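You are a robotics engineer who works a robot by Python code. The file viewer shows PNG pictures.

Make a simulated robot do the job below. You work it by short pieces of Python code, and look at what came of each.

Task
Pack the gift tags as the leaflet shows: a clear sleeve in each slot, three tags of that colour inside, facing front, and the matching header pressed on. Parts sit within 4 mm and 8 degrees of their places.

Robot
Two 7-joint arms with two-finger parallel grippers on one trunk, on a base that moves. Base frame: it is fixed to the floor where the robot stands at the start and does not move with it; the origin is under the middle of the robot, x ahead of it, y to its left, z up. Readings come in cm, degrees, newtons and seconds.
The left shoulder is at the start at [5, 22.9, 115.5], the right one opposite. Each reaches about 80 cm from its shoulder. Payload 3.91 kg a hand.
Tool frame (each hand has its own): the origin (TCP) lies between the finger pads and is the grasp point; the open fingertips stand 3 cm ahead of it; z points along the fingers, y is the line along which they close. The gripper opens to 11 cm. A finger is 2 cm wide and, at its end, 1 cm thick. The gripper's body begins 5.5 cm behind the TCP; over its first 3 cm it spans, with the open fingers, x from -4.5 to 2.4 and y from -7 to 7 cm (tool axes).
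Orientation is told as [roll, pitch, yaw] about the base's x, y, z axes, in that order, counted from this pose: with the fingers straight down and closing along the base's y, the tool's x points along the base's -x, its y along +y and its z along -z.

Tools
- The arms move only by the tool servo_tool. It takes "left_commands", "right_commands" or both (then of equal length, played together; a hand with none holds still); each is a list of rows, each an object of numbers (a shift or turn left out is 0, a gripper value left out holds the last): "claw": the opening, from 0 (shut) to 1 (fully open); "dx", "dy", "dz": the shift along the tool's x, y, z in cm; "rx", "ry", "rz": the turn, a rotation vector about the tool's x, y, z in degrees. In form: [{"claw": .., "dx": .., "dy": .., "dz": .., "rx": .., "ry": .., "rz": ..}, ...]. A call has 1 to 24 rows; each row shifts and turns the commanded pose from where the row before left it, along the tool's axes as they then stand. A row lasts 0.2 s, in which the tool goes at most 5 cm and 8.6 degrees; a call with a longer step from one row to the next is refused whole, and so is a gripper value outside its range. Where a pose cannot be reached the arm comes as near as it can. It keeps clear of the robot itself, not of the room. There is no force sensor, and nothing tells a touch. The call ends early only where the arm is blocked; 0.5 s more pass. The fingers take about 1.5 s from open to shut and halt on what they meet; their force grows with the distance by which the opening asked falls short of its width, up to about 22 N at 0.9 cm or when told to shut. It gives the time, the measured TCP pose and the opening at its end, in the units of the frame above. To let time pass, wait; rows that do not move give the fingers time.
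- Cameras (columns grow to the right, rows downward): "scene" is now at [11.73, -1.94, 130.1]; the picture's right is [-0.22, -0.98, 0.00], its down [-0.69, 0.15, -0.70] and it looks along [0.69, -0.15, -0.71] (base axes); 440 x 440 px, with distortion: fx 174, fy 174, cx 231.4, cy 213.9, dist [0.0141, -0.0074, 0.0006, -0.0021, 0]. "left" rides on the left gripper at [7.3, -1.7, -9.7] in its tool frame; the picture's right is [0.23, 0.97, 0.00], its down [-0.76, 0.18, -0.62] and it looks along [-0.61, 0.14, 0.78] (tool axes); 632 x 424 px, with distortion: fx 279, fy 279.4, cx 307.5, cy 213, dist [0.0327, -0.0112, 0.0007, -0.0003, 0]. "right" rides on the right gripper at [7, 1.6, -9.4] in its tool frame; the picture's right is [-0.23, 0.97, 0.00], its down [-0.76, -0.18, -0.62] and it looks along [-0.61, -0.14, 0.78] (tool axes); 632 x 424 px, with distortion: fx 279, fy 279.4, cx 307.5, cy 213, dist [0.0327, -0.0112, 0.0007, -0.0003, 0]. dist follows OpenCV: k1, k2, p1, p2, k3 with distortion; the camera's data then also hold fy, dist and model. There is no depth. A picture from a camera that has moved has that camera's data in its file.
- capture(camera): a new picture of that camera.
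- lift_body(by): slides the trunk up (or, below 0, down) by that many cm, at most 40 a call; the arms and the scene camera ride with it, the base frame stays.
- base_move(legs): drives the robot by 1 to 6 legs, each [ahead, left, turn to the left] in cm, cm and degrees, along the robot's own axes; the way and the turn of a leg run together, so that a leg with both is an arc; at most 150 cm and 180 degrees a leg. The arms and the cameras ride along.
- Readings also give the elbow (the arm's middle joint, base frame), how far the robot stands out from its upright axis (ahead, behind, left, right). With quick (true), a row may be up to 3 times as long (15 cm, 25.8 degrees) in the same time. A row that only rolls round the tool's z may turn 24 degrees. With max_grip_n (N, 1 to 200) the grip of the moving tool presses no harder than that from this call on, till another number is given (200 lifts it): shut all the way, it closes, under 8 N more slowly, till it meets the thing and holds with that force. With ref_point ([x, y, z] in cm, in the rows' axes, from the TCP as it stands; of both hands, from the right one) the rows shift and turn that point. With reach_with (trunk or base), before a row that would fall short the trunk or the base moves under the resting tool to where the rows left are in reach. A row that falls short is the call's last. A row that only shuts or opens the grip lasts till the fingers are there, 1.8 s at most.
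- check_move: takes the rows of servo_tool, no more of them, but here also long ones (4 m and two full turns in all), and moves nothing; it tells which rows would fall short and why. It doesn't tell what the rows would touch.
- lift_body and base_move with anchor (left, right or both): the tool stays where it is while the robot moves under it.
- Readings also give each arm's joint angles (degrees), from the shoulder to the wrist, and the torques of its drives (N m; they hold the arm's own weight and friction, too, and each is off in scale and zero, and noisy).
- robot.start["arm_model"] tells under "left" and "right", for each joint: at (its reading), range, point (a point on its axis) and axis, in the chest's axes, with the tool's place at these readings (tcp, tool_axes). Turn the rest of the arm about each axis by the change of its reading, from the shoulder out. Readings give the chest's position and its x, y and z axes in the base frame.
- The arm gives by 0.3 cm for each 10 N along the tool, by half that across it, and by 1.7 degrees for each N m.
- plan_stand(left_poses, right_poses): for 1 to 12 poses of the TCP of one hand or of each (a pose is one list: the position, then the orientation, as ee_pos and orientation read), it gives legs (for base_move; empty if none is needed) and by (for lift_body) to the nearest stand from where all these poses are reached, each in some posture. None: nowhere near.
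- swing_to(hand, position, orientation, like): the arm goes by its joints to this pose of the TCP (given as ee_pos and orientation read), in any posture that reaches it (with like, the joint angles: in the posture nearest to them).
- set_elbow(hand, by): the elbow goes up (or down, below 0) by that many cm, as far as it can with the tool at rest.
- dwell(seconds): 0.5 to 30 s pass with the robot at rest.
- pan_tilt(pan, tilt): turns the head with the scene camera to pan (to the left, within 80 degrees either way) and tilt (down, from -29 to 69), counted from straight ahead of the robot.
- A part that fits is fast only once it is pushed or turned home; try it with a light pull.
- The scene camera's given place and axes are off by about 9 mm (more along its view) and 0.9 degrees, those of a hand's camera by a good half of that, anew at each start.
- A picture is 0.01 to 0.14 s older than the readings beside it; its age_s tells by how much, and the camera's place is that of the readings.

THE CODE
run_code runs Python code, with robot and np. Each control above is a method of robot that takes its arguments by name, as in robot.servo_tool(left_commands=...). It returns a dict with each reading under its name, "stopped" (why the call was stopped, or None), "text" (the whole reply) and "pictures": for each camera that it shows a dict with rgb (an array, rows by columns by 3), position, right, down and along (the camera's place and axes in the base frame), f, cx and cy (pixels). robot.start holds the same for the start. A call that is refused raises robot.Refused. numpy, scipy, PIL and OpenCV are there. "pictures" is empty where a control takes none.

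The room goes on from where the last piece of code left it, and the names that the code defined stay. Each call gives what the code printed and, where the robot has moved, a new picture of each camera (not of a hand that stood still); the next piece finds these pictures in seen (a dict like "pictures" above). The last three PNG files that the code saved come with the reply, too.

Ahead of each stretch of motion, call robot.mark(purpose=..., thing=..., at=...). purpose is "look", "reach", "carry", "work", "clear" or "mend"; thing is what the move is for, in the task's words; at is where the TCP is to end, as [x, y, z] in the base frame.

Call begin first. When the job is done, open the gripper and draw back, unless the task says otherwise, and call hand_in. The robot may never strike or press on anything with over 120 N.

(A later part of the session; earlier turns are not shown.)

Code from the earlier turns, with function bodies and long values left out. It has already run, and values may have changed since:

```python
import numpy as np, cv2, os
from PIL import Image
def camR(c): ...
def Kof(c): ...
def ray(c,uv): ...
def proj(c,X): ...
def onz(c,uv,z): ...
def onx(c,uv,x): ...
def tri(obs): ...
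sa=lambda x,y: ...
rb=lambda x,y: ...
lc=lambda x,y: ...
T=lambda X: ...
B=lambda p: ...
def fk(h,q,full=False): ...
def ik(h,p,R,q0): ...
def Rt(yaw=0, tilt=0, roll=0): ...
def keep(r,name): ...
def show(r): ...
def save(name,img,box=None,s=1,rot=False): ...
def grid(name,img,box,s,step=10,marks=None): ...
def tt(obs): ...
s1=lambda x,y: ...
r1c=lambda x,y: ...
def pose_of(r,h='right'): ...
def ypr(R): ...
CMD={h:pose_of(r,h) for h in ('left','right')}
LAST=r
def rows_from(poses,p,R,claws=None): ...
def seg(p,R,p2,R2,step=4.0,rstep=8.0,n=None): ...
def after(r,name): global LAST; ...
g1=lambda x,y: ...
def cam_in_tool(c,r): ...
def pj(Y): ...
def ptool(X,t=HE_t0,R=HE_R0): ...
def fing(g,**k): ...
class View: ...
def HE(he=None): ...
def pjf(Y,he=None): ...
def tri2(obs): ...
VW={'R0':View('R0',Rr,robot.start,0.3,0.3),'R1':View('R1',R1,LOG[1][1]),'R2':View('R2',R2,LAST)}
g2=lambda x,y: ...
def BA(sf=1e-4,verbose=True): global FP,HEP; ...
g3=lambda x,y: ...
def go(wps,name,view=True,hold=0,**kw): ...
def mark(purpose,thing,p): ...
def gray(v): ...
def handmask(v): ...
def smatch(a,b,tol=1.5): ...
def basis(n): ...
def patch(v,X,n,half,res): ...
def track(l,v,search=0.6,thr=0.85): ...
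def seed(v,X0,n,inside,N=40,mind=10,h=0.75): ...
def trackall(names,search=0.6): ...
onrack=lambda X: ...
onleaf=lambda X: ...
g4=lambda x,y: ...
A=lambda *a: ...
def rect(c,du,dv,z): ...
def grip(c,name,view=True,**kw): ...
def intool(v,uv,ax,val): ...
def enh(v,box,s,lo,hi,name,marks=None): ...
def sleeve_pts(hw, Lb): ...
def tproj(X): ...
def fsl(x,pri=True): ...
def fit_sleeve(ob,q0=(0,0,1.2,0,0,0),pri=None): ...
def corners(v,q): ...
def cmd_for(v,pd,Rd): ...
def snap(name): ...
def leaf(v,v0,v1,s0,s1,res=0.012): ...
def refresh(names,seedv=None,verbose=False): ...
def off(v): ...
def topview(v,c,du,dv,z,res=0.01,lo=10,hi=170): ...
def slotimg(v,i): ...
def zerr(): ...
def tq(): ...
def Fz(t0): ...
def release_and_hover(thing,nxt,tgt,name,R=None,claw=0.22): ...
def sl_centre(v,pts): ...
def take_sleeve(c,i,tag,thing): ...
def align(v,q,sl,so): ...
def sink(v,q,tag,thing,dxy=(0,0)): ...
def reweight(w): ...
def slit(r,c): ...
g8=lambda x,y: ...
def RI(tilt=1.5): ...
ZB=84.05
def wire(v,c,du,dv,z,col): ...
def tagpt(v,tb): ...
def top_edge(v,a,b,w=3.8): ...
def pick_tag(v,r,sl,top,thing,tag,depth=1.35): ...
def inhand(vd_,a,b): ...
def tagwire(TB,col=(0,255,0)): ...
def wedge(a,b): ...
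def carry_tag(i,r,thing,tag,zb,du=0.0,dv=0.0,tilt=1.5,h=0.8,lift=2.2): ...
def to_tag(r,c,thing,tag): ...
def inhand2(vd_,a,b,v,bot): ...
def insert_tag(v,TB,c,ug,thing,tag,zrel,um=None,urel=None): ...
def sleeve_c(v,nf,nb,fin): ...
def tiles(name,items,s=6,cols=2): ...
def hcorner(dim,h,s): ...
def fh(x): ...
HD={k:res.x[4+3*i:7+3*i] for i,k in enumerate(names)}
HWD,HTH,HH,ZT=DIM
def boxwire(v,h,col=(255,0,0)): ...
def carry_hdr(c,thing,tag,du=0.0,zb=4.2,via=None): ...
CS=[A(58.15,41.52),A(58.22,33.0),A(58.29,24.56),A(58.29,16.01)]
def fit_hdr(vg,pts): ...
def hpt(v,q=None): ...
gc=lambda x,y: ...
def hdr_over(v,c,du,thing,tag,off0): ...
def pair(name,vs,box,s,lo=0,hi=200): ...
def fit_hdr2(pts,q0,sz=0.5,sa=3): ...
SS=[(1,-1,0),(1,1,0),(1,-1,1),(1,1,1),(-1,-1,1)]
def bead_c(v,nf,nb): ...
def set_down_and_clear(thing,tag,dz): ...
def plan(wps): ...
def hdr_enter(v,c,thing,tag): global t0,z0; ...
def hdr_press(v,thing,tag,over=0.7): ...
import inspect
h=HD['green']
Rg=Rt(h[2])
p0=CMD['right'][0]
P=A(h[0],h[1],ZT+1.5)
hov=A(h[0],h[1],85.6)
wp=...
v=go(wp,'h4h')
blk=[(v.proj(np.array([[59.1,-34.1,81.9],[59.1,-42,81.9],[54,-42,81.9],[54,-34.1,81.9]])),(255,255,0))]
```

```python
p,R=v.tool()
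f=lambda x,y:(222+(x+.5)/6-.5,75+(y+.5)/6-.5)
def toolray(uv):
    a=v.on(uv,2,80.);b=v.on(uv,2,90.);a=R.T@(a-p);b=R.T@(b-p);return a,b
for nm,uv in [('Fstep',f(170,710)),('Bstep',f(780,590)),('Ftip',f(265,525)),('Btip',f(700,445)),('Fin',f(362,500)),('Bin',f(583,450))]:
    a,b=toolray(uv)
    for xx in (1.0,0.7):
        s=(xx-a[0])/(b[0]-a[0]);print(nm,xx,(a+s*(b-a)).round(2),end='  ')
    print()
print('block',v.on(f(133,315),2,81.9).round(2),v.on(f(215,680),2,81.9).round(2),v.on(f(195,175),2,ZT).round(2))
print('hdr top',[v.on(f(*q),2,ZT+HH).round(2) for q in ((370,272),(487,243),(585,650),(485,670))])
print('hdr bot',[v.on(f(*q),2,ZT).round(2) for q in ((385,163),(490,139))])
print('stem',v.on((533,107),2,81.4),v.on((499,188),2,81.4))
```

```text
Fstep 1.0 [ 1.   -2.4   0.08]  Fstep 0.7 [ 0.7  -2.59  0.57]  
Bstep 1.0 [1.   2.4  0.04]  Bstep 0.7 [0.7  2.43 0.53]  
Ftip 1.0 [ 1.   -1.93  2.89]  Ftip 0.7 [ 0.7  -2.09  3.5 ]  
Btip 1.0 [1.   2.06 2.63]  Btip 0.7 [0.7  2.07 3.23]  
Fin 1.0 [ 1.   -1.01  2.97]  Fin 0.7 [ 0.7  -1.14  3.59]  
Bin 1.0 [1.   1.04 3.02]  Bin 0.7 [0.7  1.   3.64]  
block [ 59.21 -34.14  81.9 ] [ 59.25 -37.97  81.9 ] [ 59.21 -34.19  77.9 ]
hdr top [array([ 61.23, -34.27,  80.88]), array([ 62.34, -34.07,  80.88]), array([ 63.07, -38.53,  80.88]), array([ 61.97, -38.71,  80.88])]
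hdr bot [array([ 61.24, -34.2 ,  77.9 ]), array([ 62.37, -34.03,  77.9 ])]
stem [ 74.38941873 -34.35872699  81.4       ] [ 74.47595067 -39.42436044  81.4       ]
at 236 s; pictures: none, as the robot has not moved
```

```python
tgt=A(62.17,-36.40,82.15)
t0=tq()
v=go([dict(p=tgt-off(v)*A(.8,.5,.5),n=3)],'h4d');print(v.tool()[0],Fz(t0))
assert abs(v.tool()[0][2]-82.1)<0.2
vg=grip(0,'h4g')
gd=enh(vg,(272,105,332,240),8,0,200,'b.png')
```

```text
h4d t 236.5 stopped None | pos [ 62.21 -36.3   82.27] ori [  0.   -0.1 -80.8] gap 1.89 | err [0.17 0.04 0.07] [-0.1  -0.02 -0.16]
   q [101.1, 113.0, -122.2, 80.9, -91.0, 67.5, -106.8] elbow [ 34.97 -30.76 112.71] chest z 115.85 tq [0.27, -1.94, 6.05, -1.02, -0.06, -0.1, -0.12]
[ 62.21011202 -36.32620449  82.28907901] 2.156629564229932
h4g t 237.3 stopped None | pos [ 62.2  -36.3   82.23] ori [  0.1  -0.1 -80.8] gap 1.09 | err [0.16 0.04 0.03] [-0.08 -0.11 -0.16]
   q [101.0, 113.0, -122.3, 80.9, -91.0, 67.4, -106.8] elbow [ 34.97 -30.76 112.71] chest z 115.85 tq [0.71, -1.97, 6.3, -0.98, 0.03, -0.04, -0.15]
at 237 s; pictures: scene, right, b.png
```

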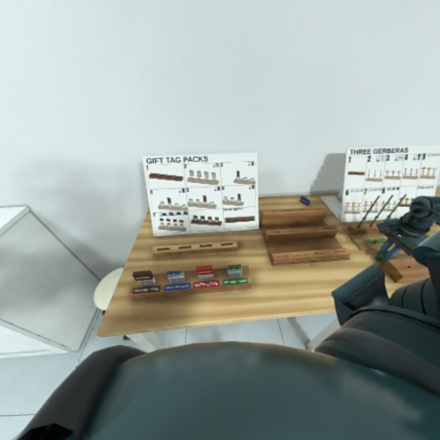

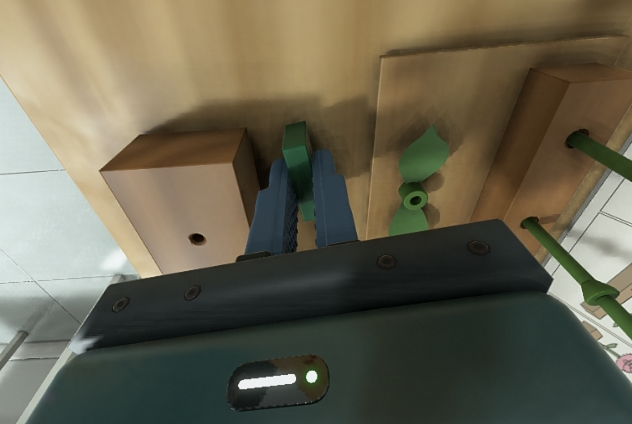

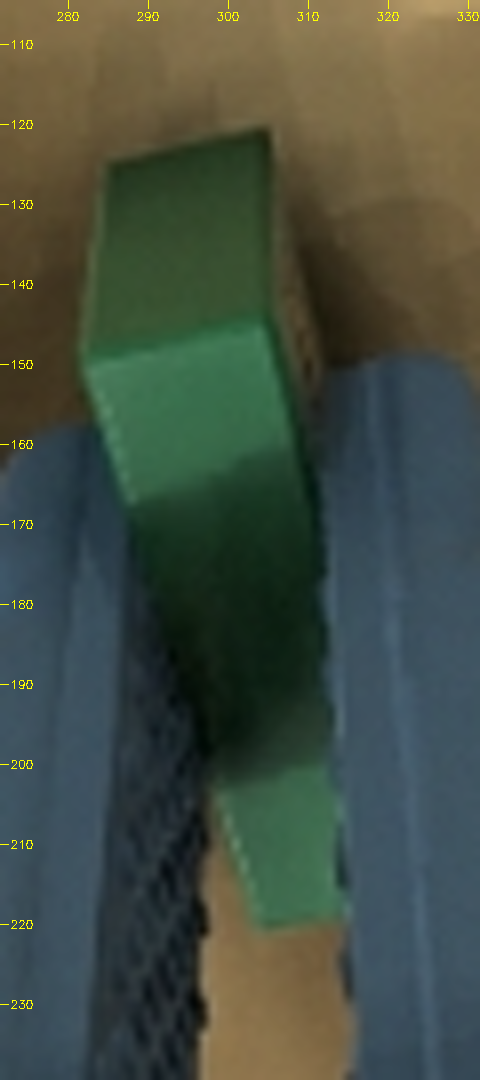

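```python
p0=CMD['right'][0]
v=carry_hdr(CS[3],'green header','h4',du=0.04,zb=4.3,via=[dict(p=A(62.0,-33.5,88.5),step=4.8),dict(p=A(61.2,-24.5,90.8),R=Rt(-83),step=4.8)])
e1=enh(v,(272,75,332,240),7,0,220,'a.png');print(SS)
```

```text
h4p t 240.8 stopped None | pos [58.16 15.82 91.38] ori [  0.2   0.  -89.6] gap 1.09 | err [-0.17 -0.19 -0.22] [ 0.  -0.2  0.1]
   q [94.3, 52.4, -106.3, 128.4, -96.2, 78.3, 8.9] elbow [ 60.77 -13.31 116.67] chest z 115.64 tq [10.23, 0.73, 6.07, -0.49, -0.1, -0.15, -0.12]
h4p landmarks 10 tool [58.16 15.9  91.37] [ 2.000e-01  2.000e-02 -8.965e+01]
[(1, -1, 0), (1, 1, 0), (1, -1, 1), (1, 1, 1), (-1, -1, 1)]
at 241 s; pictures: scene, right, a.png
```

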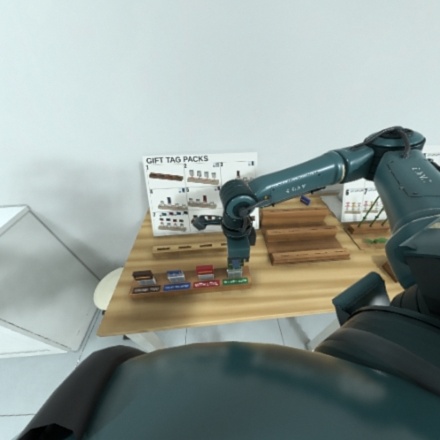

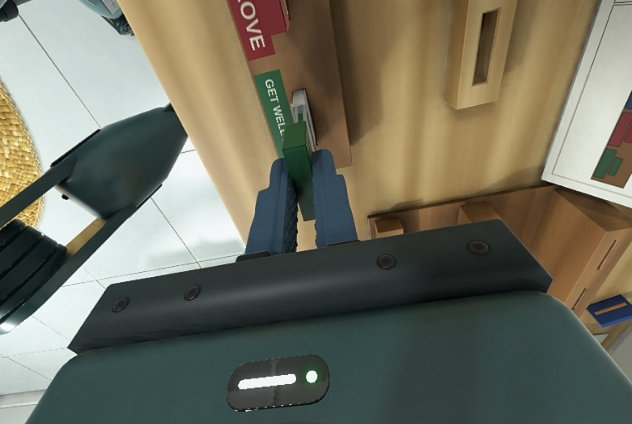

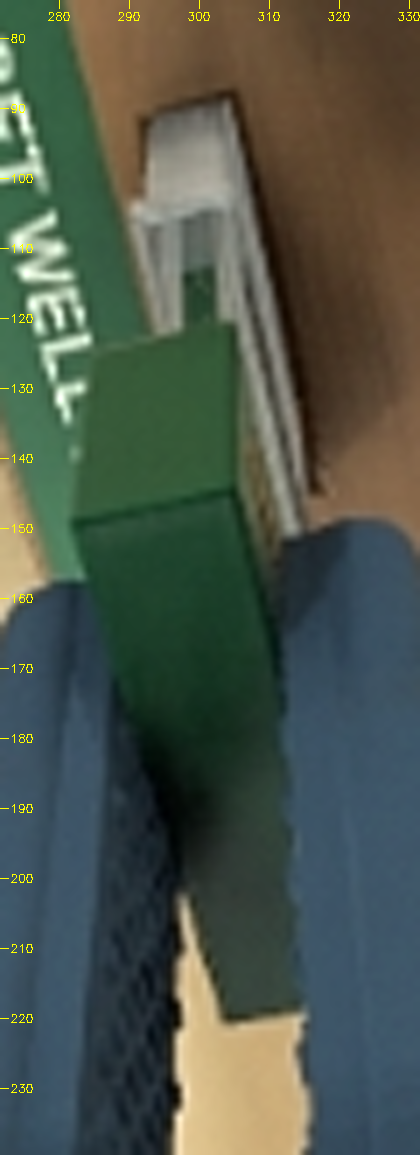

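```python
QH=fit_hdr(vg,list(zip(SS,[e1(91,351),e1(235,321),e1(73,523),e1(234,489),e1(225,1023)])))
print(hpt(v).round(2))
c0=np.array(CS[3])
mk=[(v.proj(np.array([[c0[0]+s*0.44,c0[1]+2.2,ZB-.4]])),(255,0,0)) for s in(-1,1)]
e2=enh(v,(280,80,320,130),16,20,220,'a.png',marks=mk)
w=VW['h3p'];c0=np.array(CS[2])
mk=[(w.proj(np.array([[c0[0]+s*0.44,c0[1]+2.2,ZB-.4]])),(255,0,0)) for s in(-1,1)]
enh(w,(280,80,320,130),16,20,220,'b.png',marks=mk)
```

```text
header [-0.04 -0.01  4.34 -0.1   0.27  0.18] sd [0.02 0.01 0.05 0.27 0.2  0.23] zb 4.35 res [ 0.4  0.2 -0.3 -0.  -0.2 -0.   0.1 -0.2  0.   0.1 -0.   0.2 -0.1  0.1
 -0.1]
[58.17 15.86 87.03]
at 241 s; pictures: a.png, b.png
```

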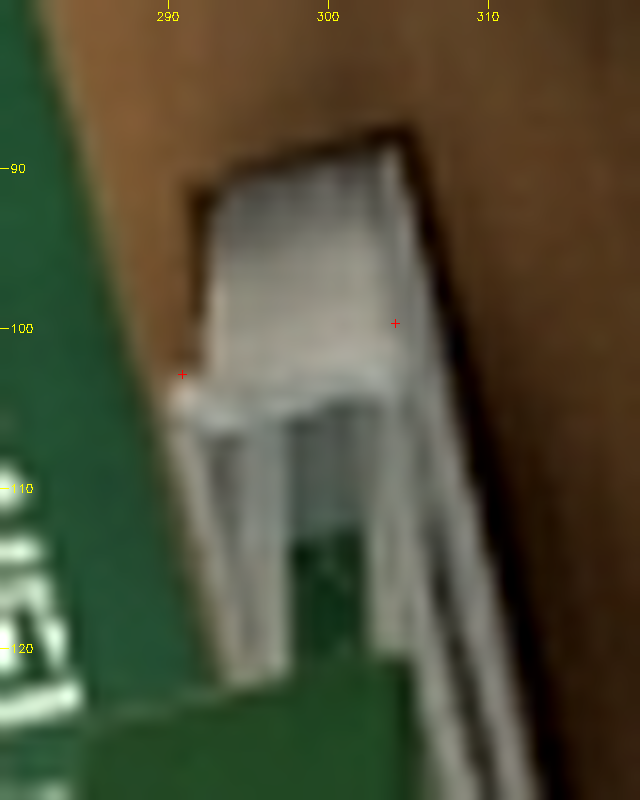

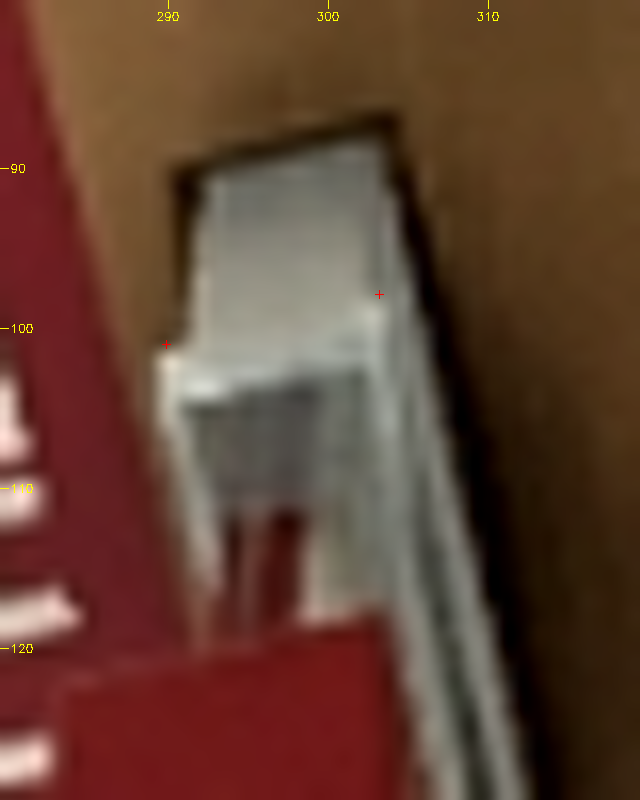

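```python
import linecache
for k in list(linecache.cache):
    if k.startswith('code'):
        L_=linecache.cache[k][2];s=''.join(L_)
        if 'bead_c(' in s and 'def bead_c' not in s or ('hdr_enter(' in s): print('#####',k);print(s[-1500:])
print(bead_c(v,e2(165,385),e2(405,330)), bead_c(w,e2(157,353),e2(388,298)),CS)
```

```text
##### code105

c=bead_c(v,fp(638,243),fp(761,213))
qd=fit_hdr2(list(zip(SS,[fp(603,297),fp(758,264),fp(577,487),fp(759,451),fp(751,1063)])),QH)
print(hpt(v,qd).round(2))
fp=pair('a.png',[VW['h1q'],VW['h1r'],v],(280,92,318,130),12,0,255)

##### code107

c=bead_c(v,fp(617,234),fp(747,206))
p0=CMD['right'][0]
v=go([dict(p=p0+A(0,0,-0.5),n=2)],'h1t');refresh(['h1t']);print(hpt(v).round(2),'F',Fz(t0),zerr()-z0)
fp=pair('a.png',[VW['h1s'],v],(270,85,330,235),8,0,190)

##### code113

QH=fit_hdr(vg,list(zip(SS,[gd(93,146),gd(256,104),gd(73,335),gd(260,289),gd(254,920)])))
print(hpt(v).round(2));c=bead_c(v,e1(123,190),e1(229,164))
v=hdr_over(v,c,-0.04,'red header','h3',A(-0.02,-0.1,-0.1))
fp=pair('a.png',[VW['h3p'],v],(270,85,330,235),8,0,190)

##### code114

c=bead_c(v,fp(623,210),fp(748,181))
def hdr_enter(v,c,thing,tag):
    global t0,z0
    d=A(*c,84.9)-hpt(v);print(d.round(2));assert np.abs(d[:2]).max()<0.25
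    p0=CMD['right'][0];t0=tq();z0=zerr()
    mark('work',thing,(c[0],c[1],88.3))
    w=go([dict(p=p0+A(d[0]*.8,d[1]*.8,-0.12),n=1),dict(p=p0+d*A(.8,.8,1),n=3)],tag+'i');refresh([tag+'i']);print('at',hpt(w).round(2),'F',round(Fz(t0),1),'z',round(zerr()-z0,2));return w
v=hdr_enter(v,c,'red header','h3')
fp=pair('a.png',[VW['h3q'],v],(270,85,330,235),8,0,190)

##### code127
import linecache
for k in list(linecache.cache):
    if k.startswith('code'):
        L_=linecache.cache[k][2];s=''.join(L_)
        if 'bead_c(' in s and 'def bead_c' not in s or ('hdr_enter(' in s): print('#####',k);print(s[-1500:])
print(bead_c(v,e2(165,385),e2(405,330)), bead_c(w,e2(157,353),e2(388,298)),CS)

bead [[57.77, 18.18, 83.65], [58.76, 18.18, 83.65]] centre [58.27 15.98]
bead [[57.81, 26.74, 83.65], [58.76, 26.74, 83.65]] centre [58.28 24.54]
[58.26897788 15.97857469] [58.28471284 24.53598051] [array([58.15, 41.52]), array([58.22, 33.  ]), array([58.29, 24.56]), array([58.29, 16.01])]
at 241 s; pictures: none, as the robot has not moved
```

```python
c=A(58.275,15.99);print(off(v))
v=hdr_over(v,c,0.04,'green header','h4',A(-0.05,-0.08,-0.12))
fp=pair('a.png',[VW['h4p'],v],(270,85,330,235),8,0,190)
```

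```text
[-0.17356433 -0.11449138 -0.23457595]
correction [ 0.07  0.11 -1.54]
h4q t 241.9 stopped None | pos [58.3  16.02 89.88] ori [  0.2   0.  -89.6] gap 1.09 | err [-0.1  -0.1  -0.18] [ 0.  -0.2  0.1]
   q [92.5, 51.8, -107.2, 127.3, -98.3, 77.0, 8.8] elbow [ 60.99 -13.37 115.98] chest z 115.64 tq [10.34, 0.48, 6.25, -0.75, -0.06, -0.1, -0.09]
h4q landmarks 12 tool [58.34 16.   90.02] [ 1.700e-01 -2.000e-02 -8.964e+01]
at [58.35 15.96 85.68] F -0.4 z 0.04
at 242 s; pictures: scene, right, a.png
```

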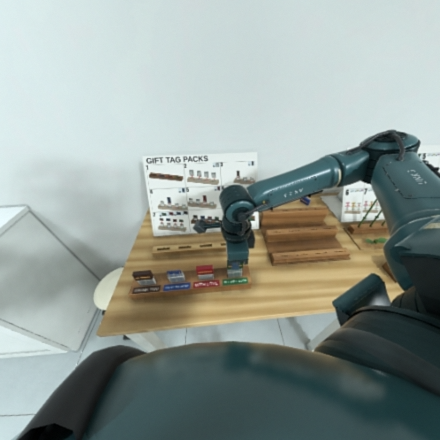

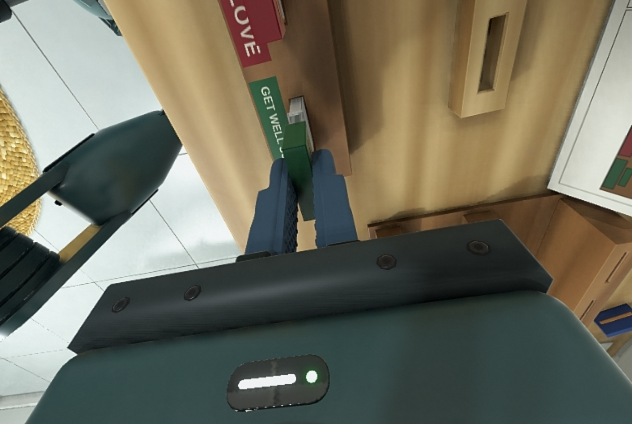

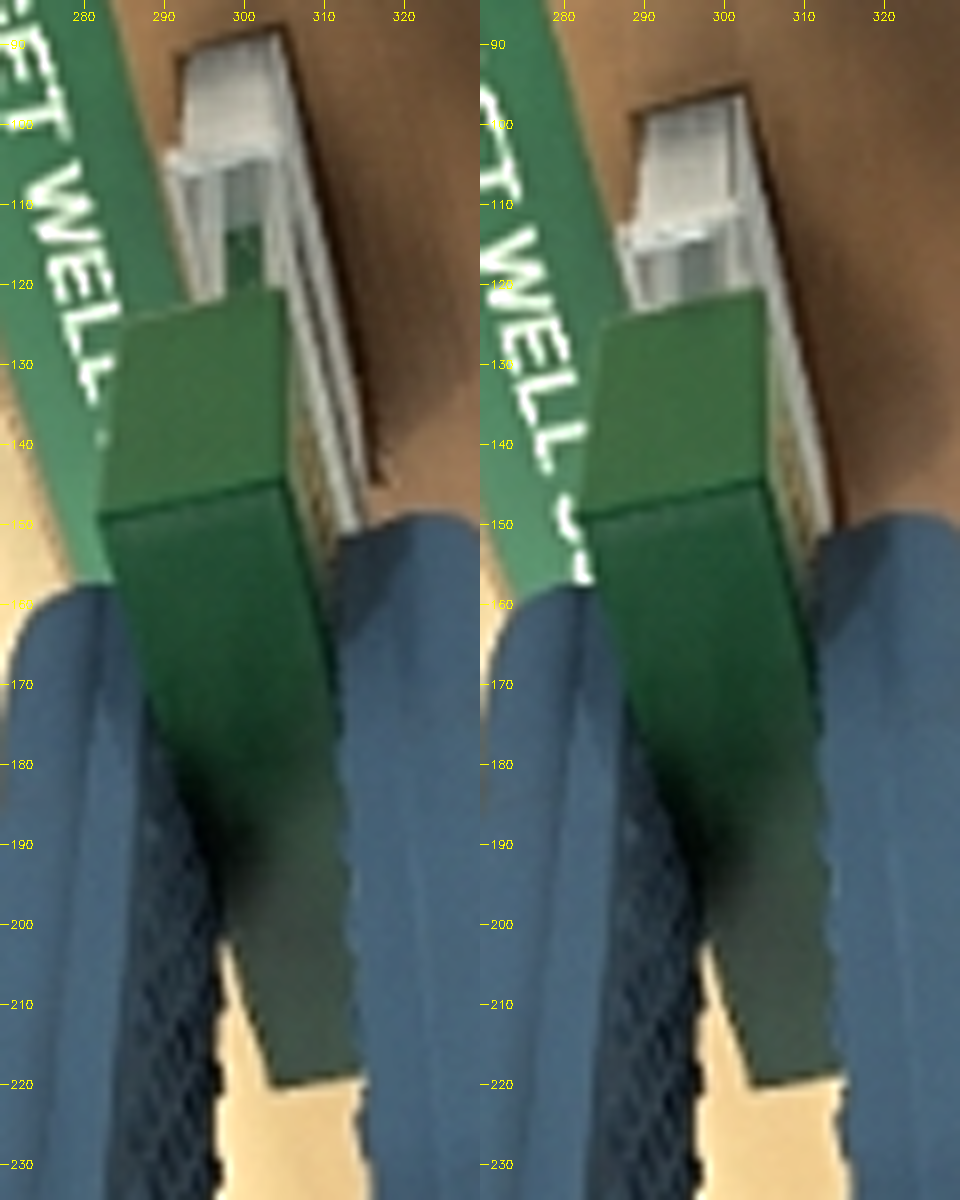

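```python
c=bead_c(v,fp(615,226),fp(744,197))
assert np.abs(c-A(58.275,15.99)).max()<0.09
v=hdr_enter(v,c,'green header','h4')
fp=pair('a.png',[VW['h4q'],v],(270,85,330,235),8,0,190)
```

```text
bead [[57.77, 18.2, 83.65], [58.77, 18.19, 83.65]] centre [58.27 16.  ]
[-0.08  0.03 -0.78]
h4i t 243.0 stopped None | pos [58.27 15.96 89.13] ori [  0.2   0.  -89.6] gap 1.09 | err [-0.07 -0.19 -0.14] [ 0.  -0.2  0.1]
   q [91.5, 51.6, -107.7, 126.9, -99.5, 76.3, 8.9] elbow [ 61.   -13.1  115.12] chest z 115.64 tq [10.25, 1.16, 5.61, -0.01, -0.08, -0.13, -0.11]
h4i landmarks 10 tool [58.33 16.02 89.15] [ 2.20e-01 -2.00e-02 -8.96e+01]
at [58.34 15.98 84.81] F 1.0 z 0.03
at 243 s; pictures: scene, right, a.png
```

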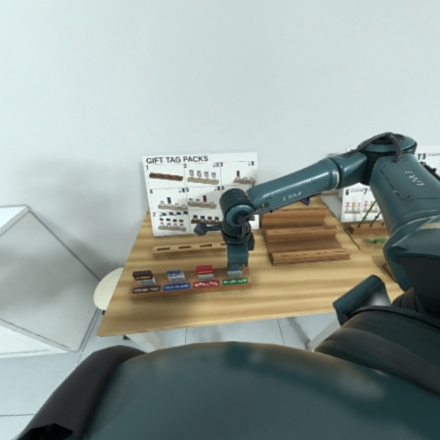

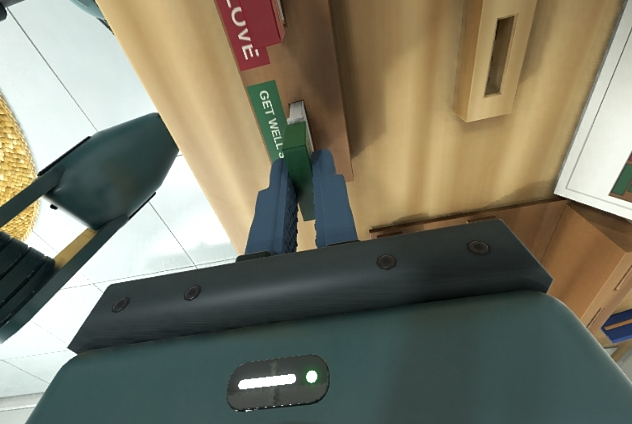

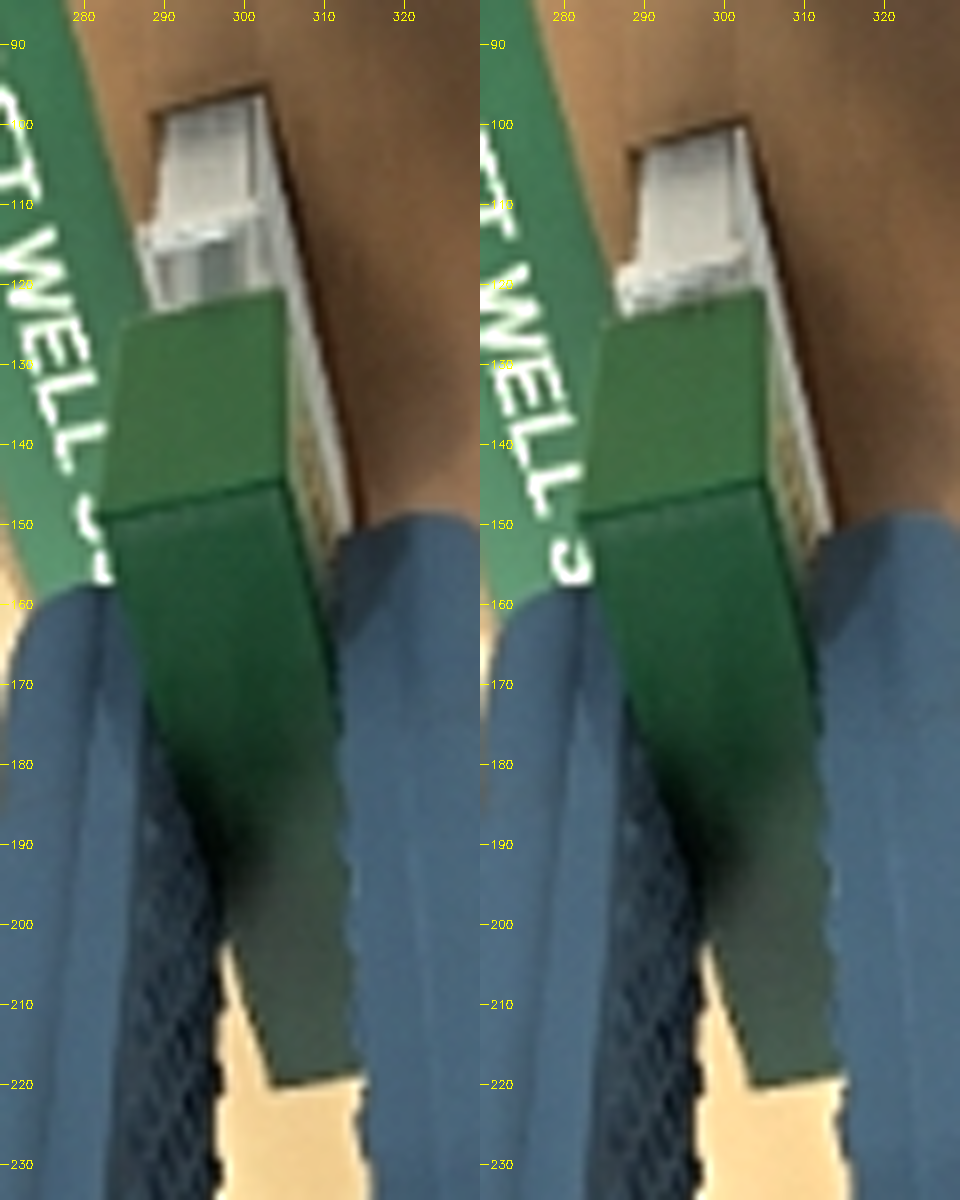

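```python
a,v=hdr_press(v,'green header','h4')
fp=pair('a.png',[VW['h4i'],a,v],(275,92,320,160),8,0,190)
```

```text
h4u t 244.2 stopped None | pos [58.36 15.97 88.38] ori [  0.3  -0.1 -89.6] gap 1.09 | err [ 0.02 -0.18  0.57] [-0.1 -0.3  0.1]
   q [90.3, 51.0, -108.1, 126.2, -100.9, 75.7, 9.2] elbow [ 61.08 -12.99 115.21] chest z 115.66 tq [7.24, 0.33, 2.79, -1.16, -0.3, -0.7, -0.16]
h4u landmarks 9 tool [58.33 16.11 88.39] [  0.31  -0.09 -89.63]
pressed [58.35 16.06 84.05] F 11.6
h4v t 245.3 stopped None | pos [58.26 16.15 89.03] ori [  0.2   0.  -89.6] gap 1.09 | err [-0.08  0.   -0.03] [ 0.  -0.2  0.1]
   q [91.0, 51.5, -107.4, 126.8, -99.8, 76.4, 9.0] elbow [ 61.17 -12.88 115.67] chest z 115.73 tq [10.74, 0.95, 6.1, 0.18, 0.08, -0.03, -0.13]
h4v landmarks 10 tool [58.32 16.08 89.06] [  0.21  -0.   -89.61]
pulled [58.33 16.04 84.72] F -0.8
at 245 s; pictures: scene, a.png
```

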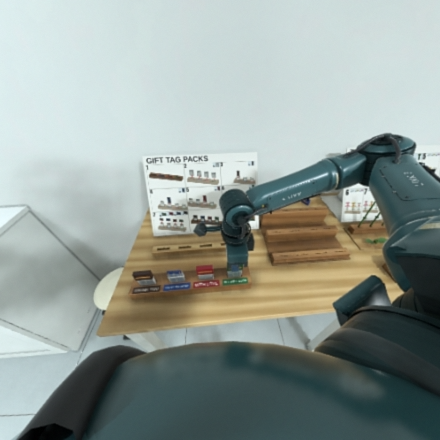

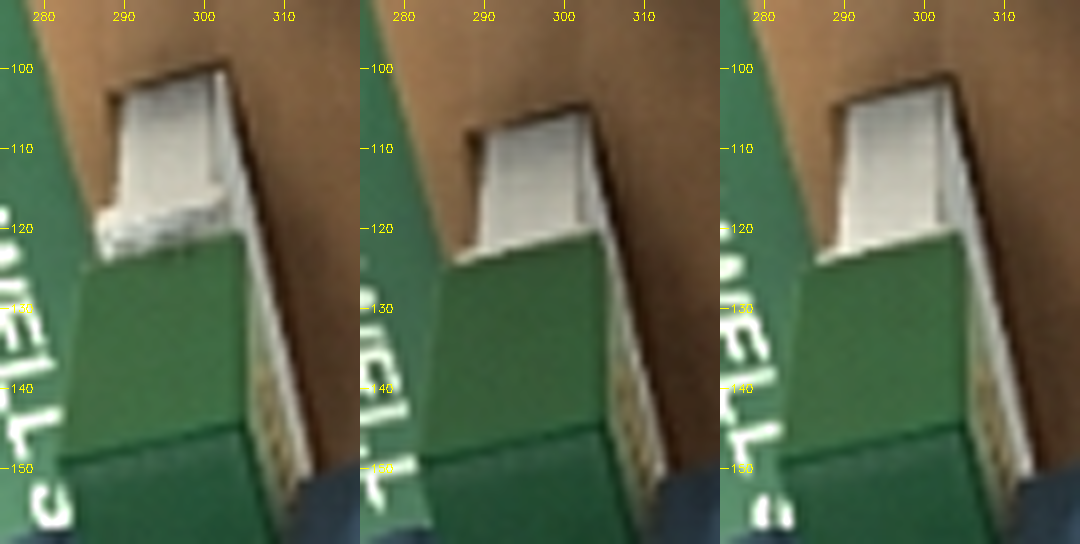

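```python
v=set_down_and_clear('green header','h4',-0.68)
enh(v,(262,75,342,215),8,0,220,'a.png',marks=[wire(v,CS[3],HTH,HWD,ZB+HH,(255,0,0))])
print(LAST['text'])
```

```text
h4w t 245.9 stopped None | pos [58.43 16.12 88.38] ori [  0.2   0.  -89.6] gap 1.09 | err [ 0.09 -0.03 -0.  ] [ 0.  -0.2  0.1]
   q [91.1, 51.0, -109.2, 126.3, -100.7, 75.0, 9.3] elbow [ 61.41 -12.67 115.24] chest z 115.78 tq [9.29, -0.07, 5.27, -0.91, -0.11, -0.17, -0.19]
F 3.642360163752908
h4o t 246.5 stopped None | pos [58.38 16.08 88.36] ori [  0.2  -0.1 -89.6] gap 2.4 | err [ 0.04 -0.07 -0.02] [-0.1 -0.2  0.1]
   q [91.0, 50.9, -109.2, 126.2, -100.8, 75.0, 9.3] elbow [ 61.41 -12.67 115.24] chest z 115.78 tq [10.14, 0.74, 5.71, 0.04, -0.04, -0.04, -0.12]
h4c t 247.6 stopped None | pos [58.41 16.02 91.48] ori [  0.2  -0.1 -89.6] gap 2.4 | err [ 0.07 -0.13 -0.12] [-0.1 -0.2  0.1]
   q [94.4, 52.1, -106.3, 127.9, -96.0, 78.3, 8.7] elbow [ 60.91 -13.41 116.66] chest z 115.78 tq [10.83, 0.53, 6.24, -0.79, 0.05, -0.01, -0.1]
h4c landmarks 13 tool [58.31 16.06 91.46] [  0.16  -0.09 -89.63]
time_s: 247.6
left_ee_pos: [50.91, 58.13, 101.04]
left_orientation: [-0.1, -0.1, 10.3]
left_finger_gap: 11.0
left_joint angles: [84.8, 84.6, -75.9, 120.1, 94.1, -97.7, 35.7]
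left_joint torques: [7.49, -0.35, 4.55, -0.23, 0.14, -0.13, -0.1]
left_elbow: [23.37, 69.08, 115.65]
right_ee_pos: [60.5, 2.79, 91.48]
right_orientation: [0.2, -0.1, -102.3]
right_finger_gap: 2.4
right_joint angles: [94.4, 52.1, -106.3, 127.9, -96.0, 78.3, 8.7]
right_joint torques: [10.83, 0.53, 6.24, -0.79, 0.05, -0.01, -0.1]
right_elbow: [56.47, -26.47, 116.66]
right joints allow a turn about the tool's z of: [160.0, -180.0]
trunk travel left (down, up): [-37.5, 12.8]
robot x, y, heading: [23.25, 14.85, 10.2]
stands out: [41.4, 29.5, 59.8, 52.6]
chest position: [23.12, 14.52, 115.78]
chest axes: [[0.9839, 0.1789, -0.0001], [-0.1789, 0.9839, 0.0], [0.0001, 0.0, 1.0]]
head pan, tilt: [-28.1, 42.1]
at 248 s; pictures: scene, right, a.png
```

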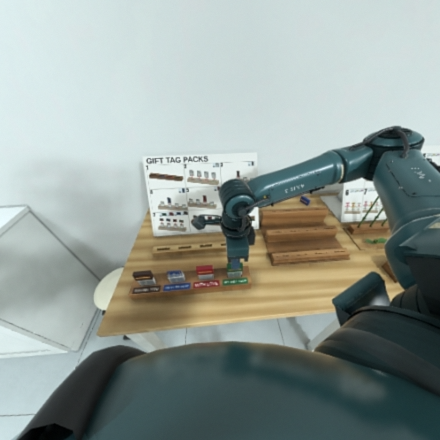

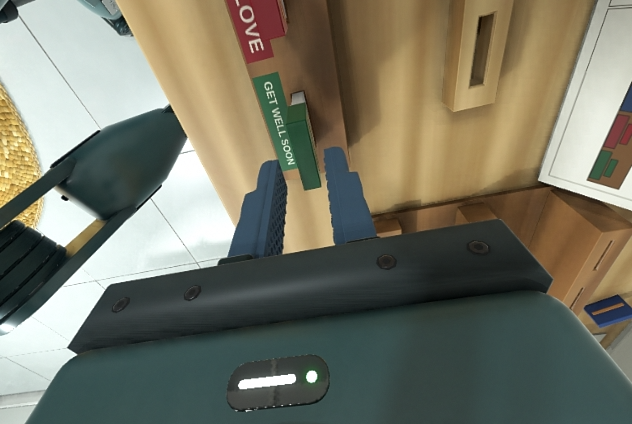

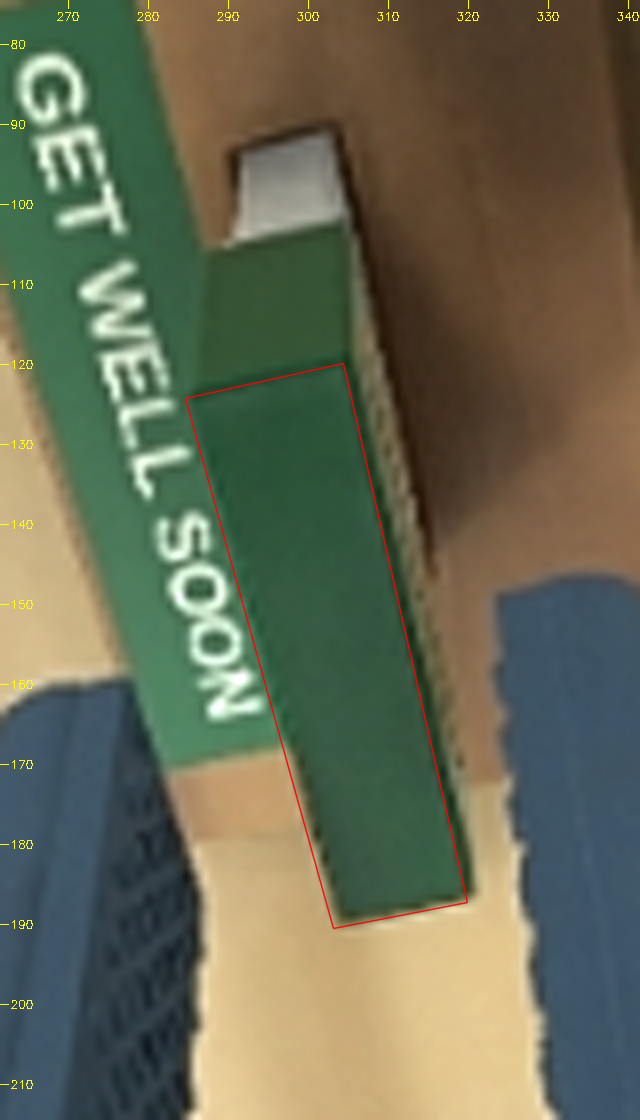

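```python
hb=HD['blue'];P=A(hb[0],hb[1],ZT+1.5)
for k,w in VW.items():
    uv=w.proj(P[None])[0]
    if 0<uv[0]<632 and 0<uv[1]<424 and k[-1] in 'h0123': print(k,uv.round(0), w.tool()[0].round(0))
Image.fromarray(VW['t12h'].rgb).resize((1264,848),Image.BICUBIC).save('a.png')
Image.fromarray(VW['t9h'].rgb).resize((1264,848),Image.BICUBIC).save('b.png')
Image.fromarray(VW['R0'].rgb).resize((1264,848),Image.BICUBIC).save('c.png')
```

```text
R0 [226. 290.] [ 42.  -1. 114.]
R1 [ 32. 207.] [ 60.  26. 114.]
R2 [482. 350.] [69. 42. 99.]
s1h [495. 393.] [71. 40. 90.]
s2h [501. 384.] [71. 32. 89.]
s3h [512. 364.] [71. 25. 89.]
s4h [522. 342.] [71. 18. 89.]
t1h [520. 243.] [73. -1. 93.]
t3h [438. 201.] [83. -8. 94.]
t5h [588.  51.] [ 74. -22.  92.]
t6h [443. 149.] [ 83. -15.  94.]
t7h [539. 199.] [74. -8. 92.]
t9h [436. 243.] [82. -1. 94.]
t10h [626. 244.] [64. -1. 90.]
t11h [562. 138.] [ 74. -15.  92.]
t12h [452.  75.] [ 83. -22.  94.]
h3h [439. 391.] [53. -8. 85.]
at 248 s; pictures: a.png, b.png, c.png
```

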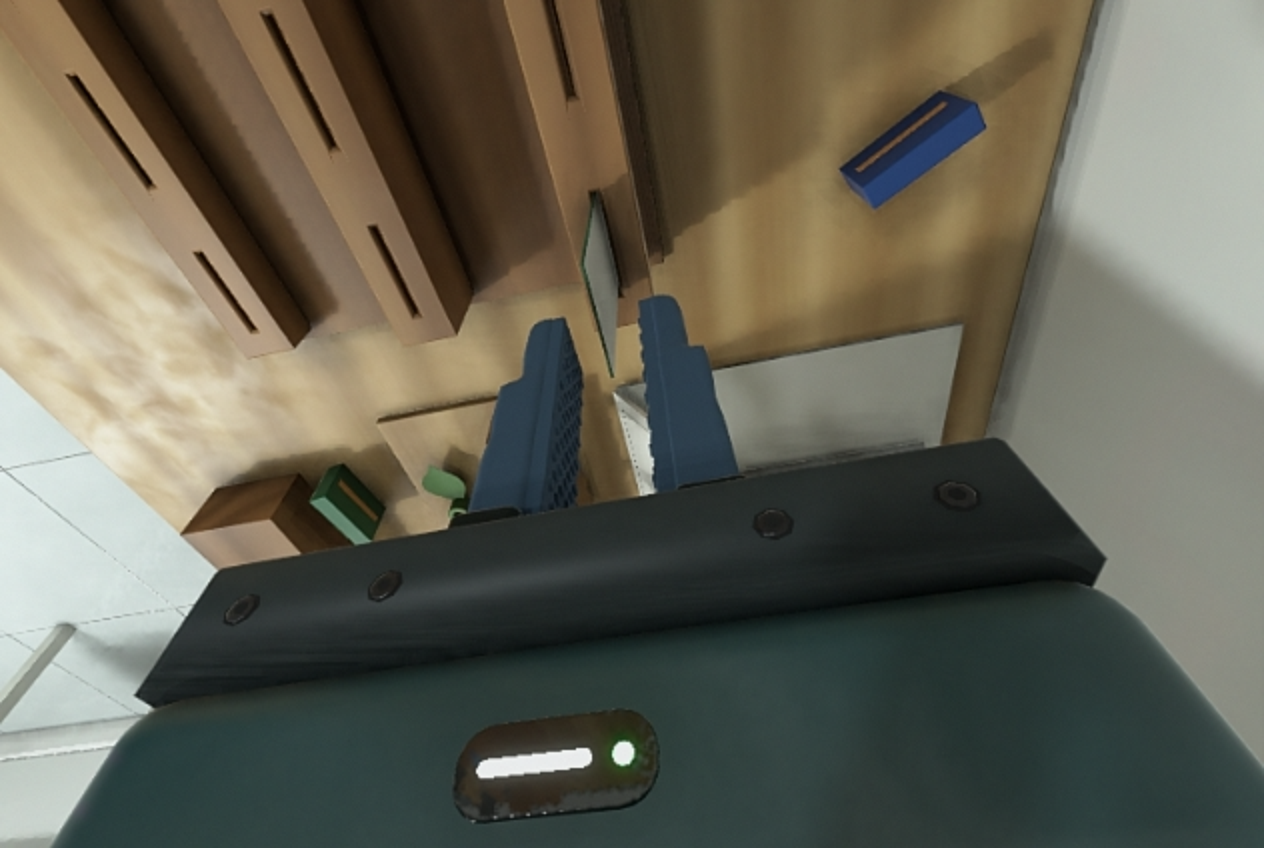

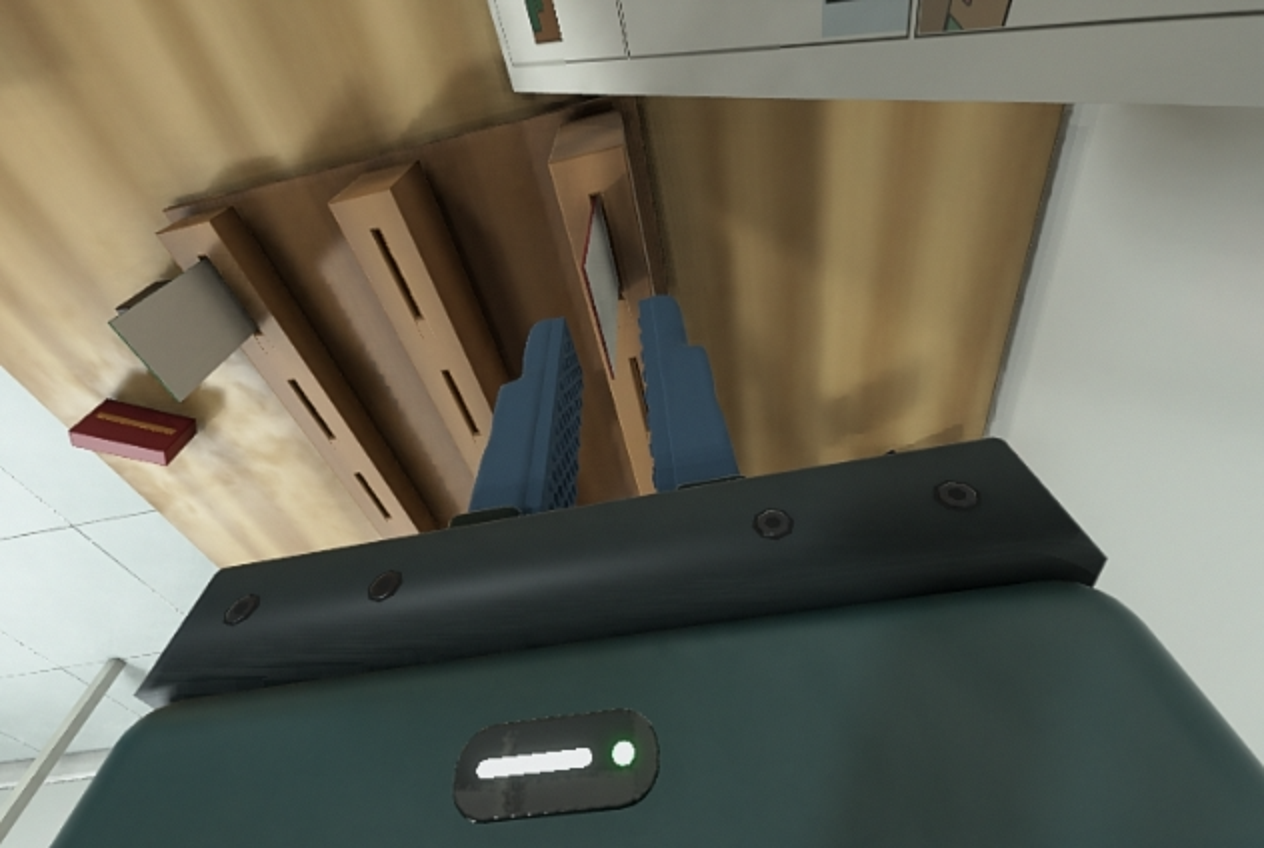

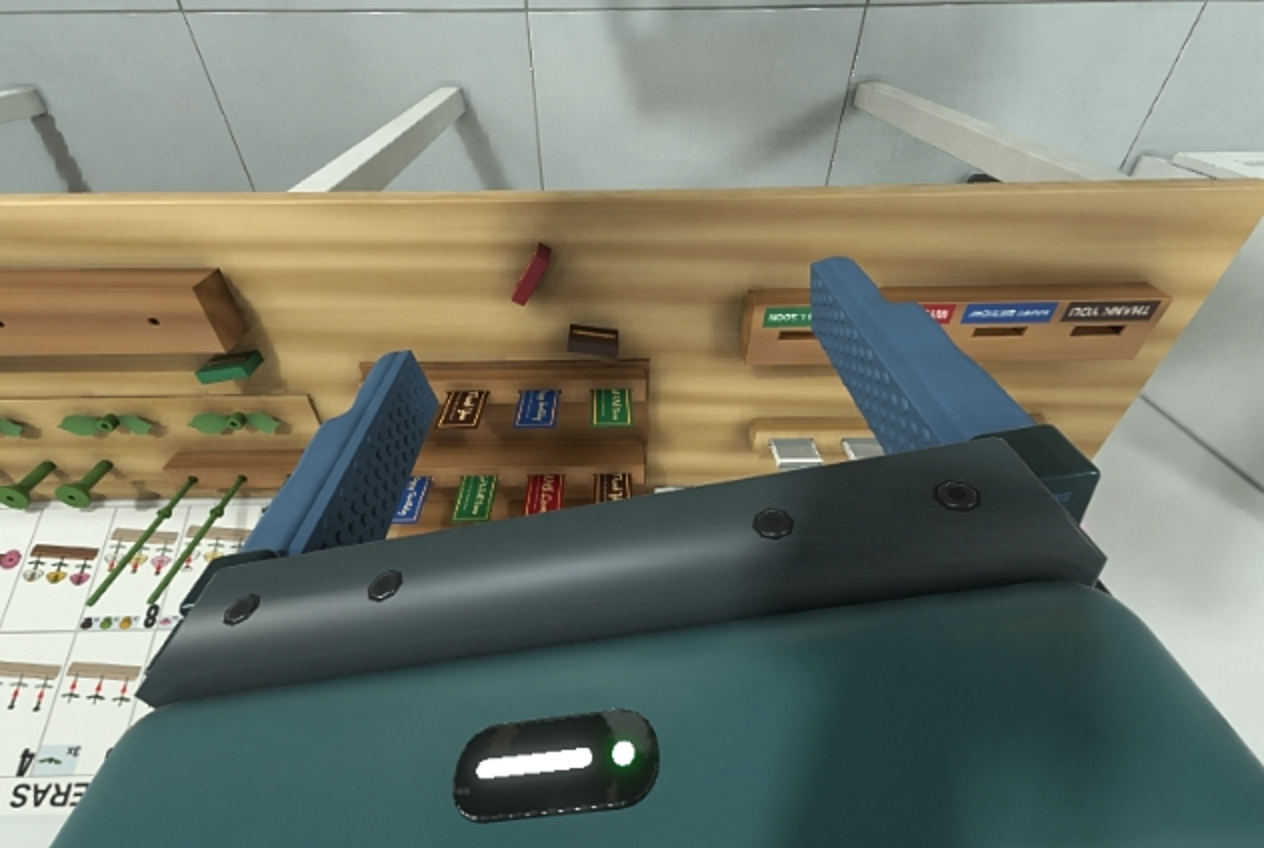

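```python
sc=robot.capture(camera='scene')
im=sc['pictures']['scene']['rgb']
Image.fromarray(im).resize((1320,1320),Image.BICUBIC).save('a.png')
print([k for k in VW if k[0] in 'SLR'])
row=np.hstack([VW[k].rgb for k in ('t6h','t5h')]);row2=np.hstack([VW[k].rgb for k in ('t11h','R1')])
Image.fromarray(np.vstack([row,row2])).save('b.png')
Image.fromarray(robot.start['pictures']['scene']['rgb']).resize((1100,1100),Image.BICUBIC).save('c.png')
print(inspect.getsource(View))
```

```text
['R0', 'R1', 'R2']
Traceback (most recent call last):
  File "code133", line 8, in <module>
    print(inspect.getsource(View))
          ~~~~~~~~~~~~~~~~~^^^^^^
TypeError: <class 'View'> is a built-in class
at 248 s; pictures: a.png, b.png, c.png
```

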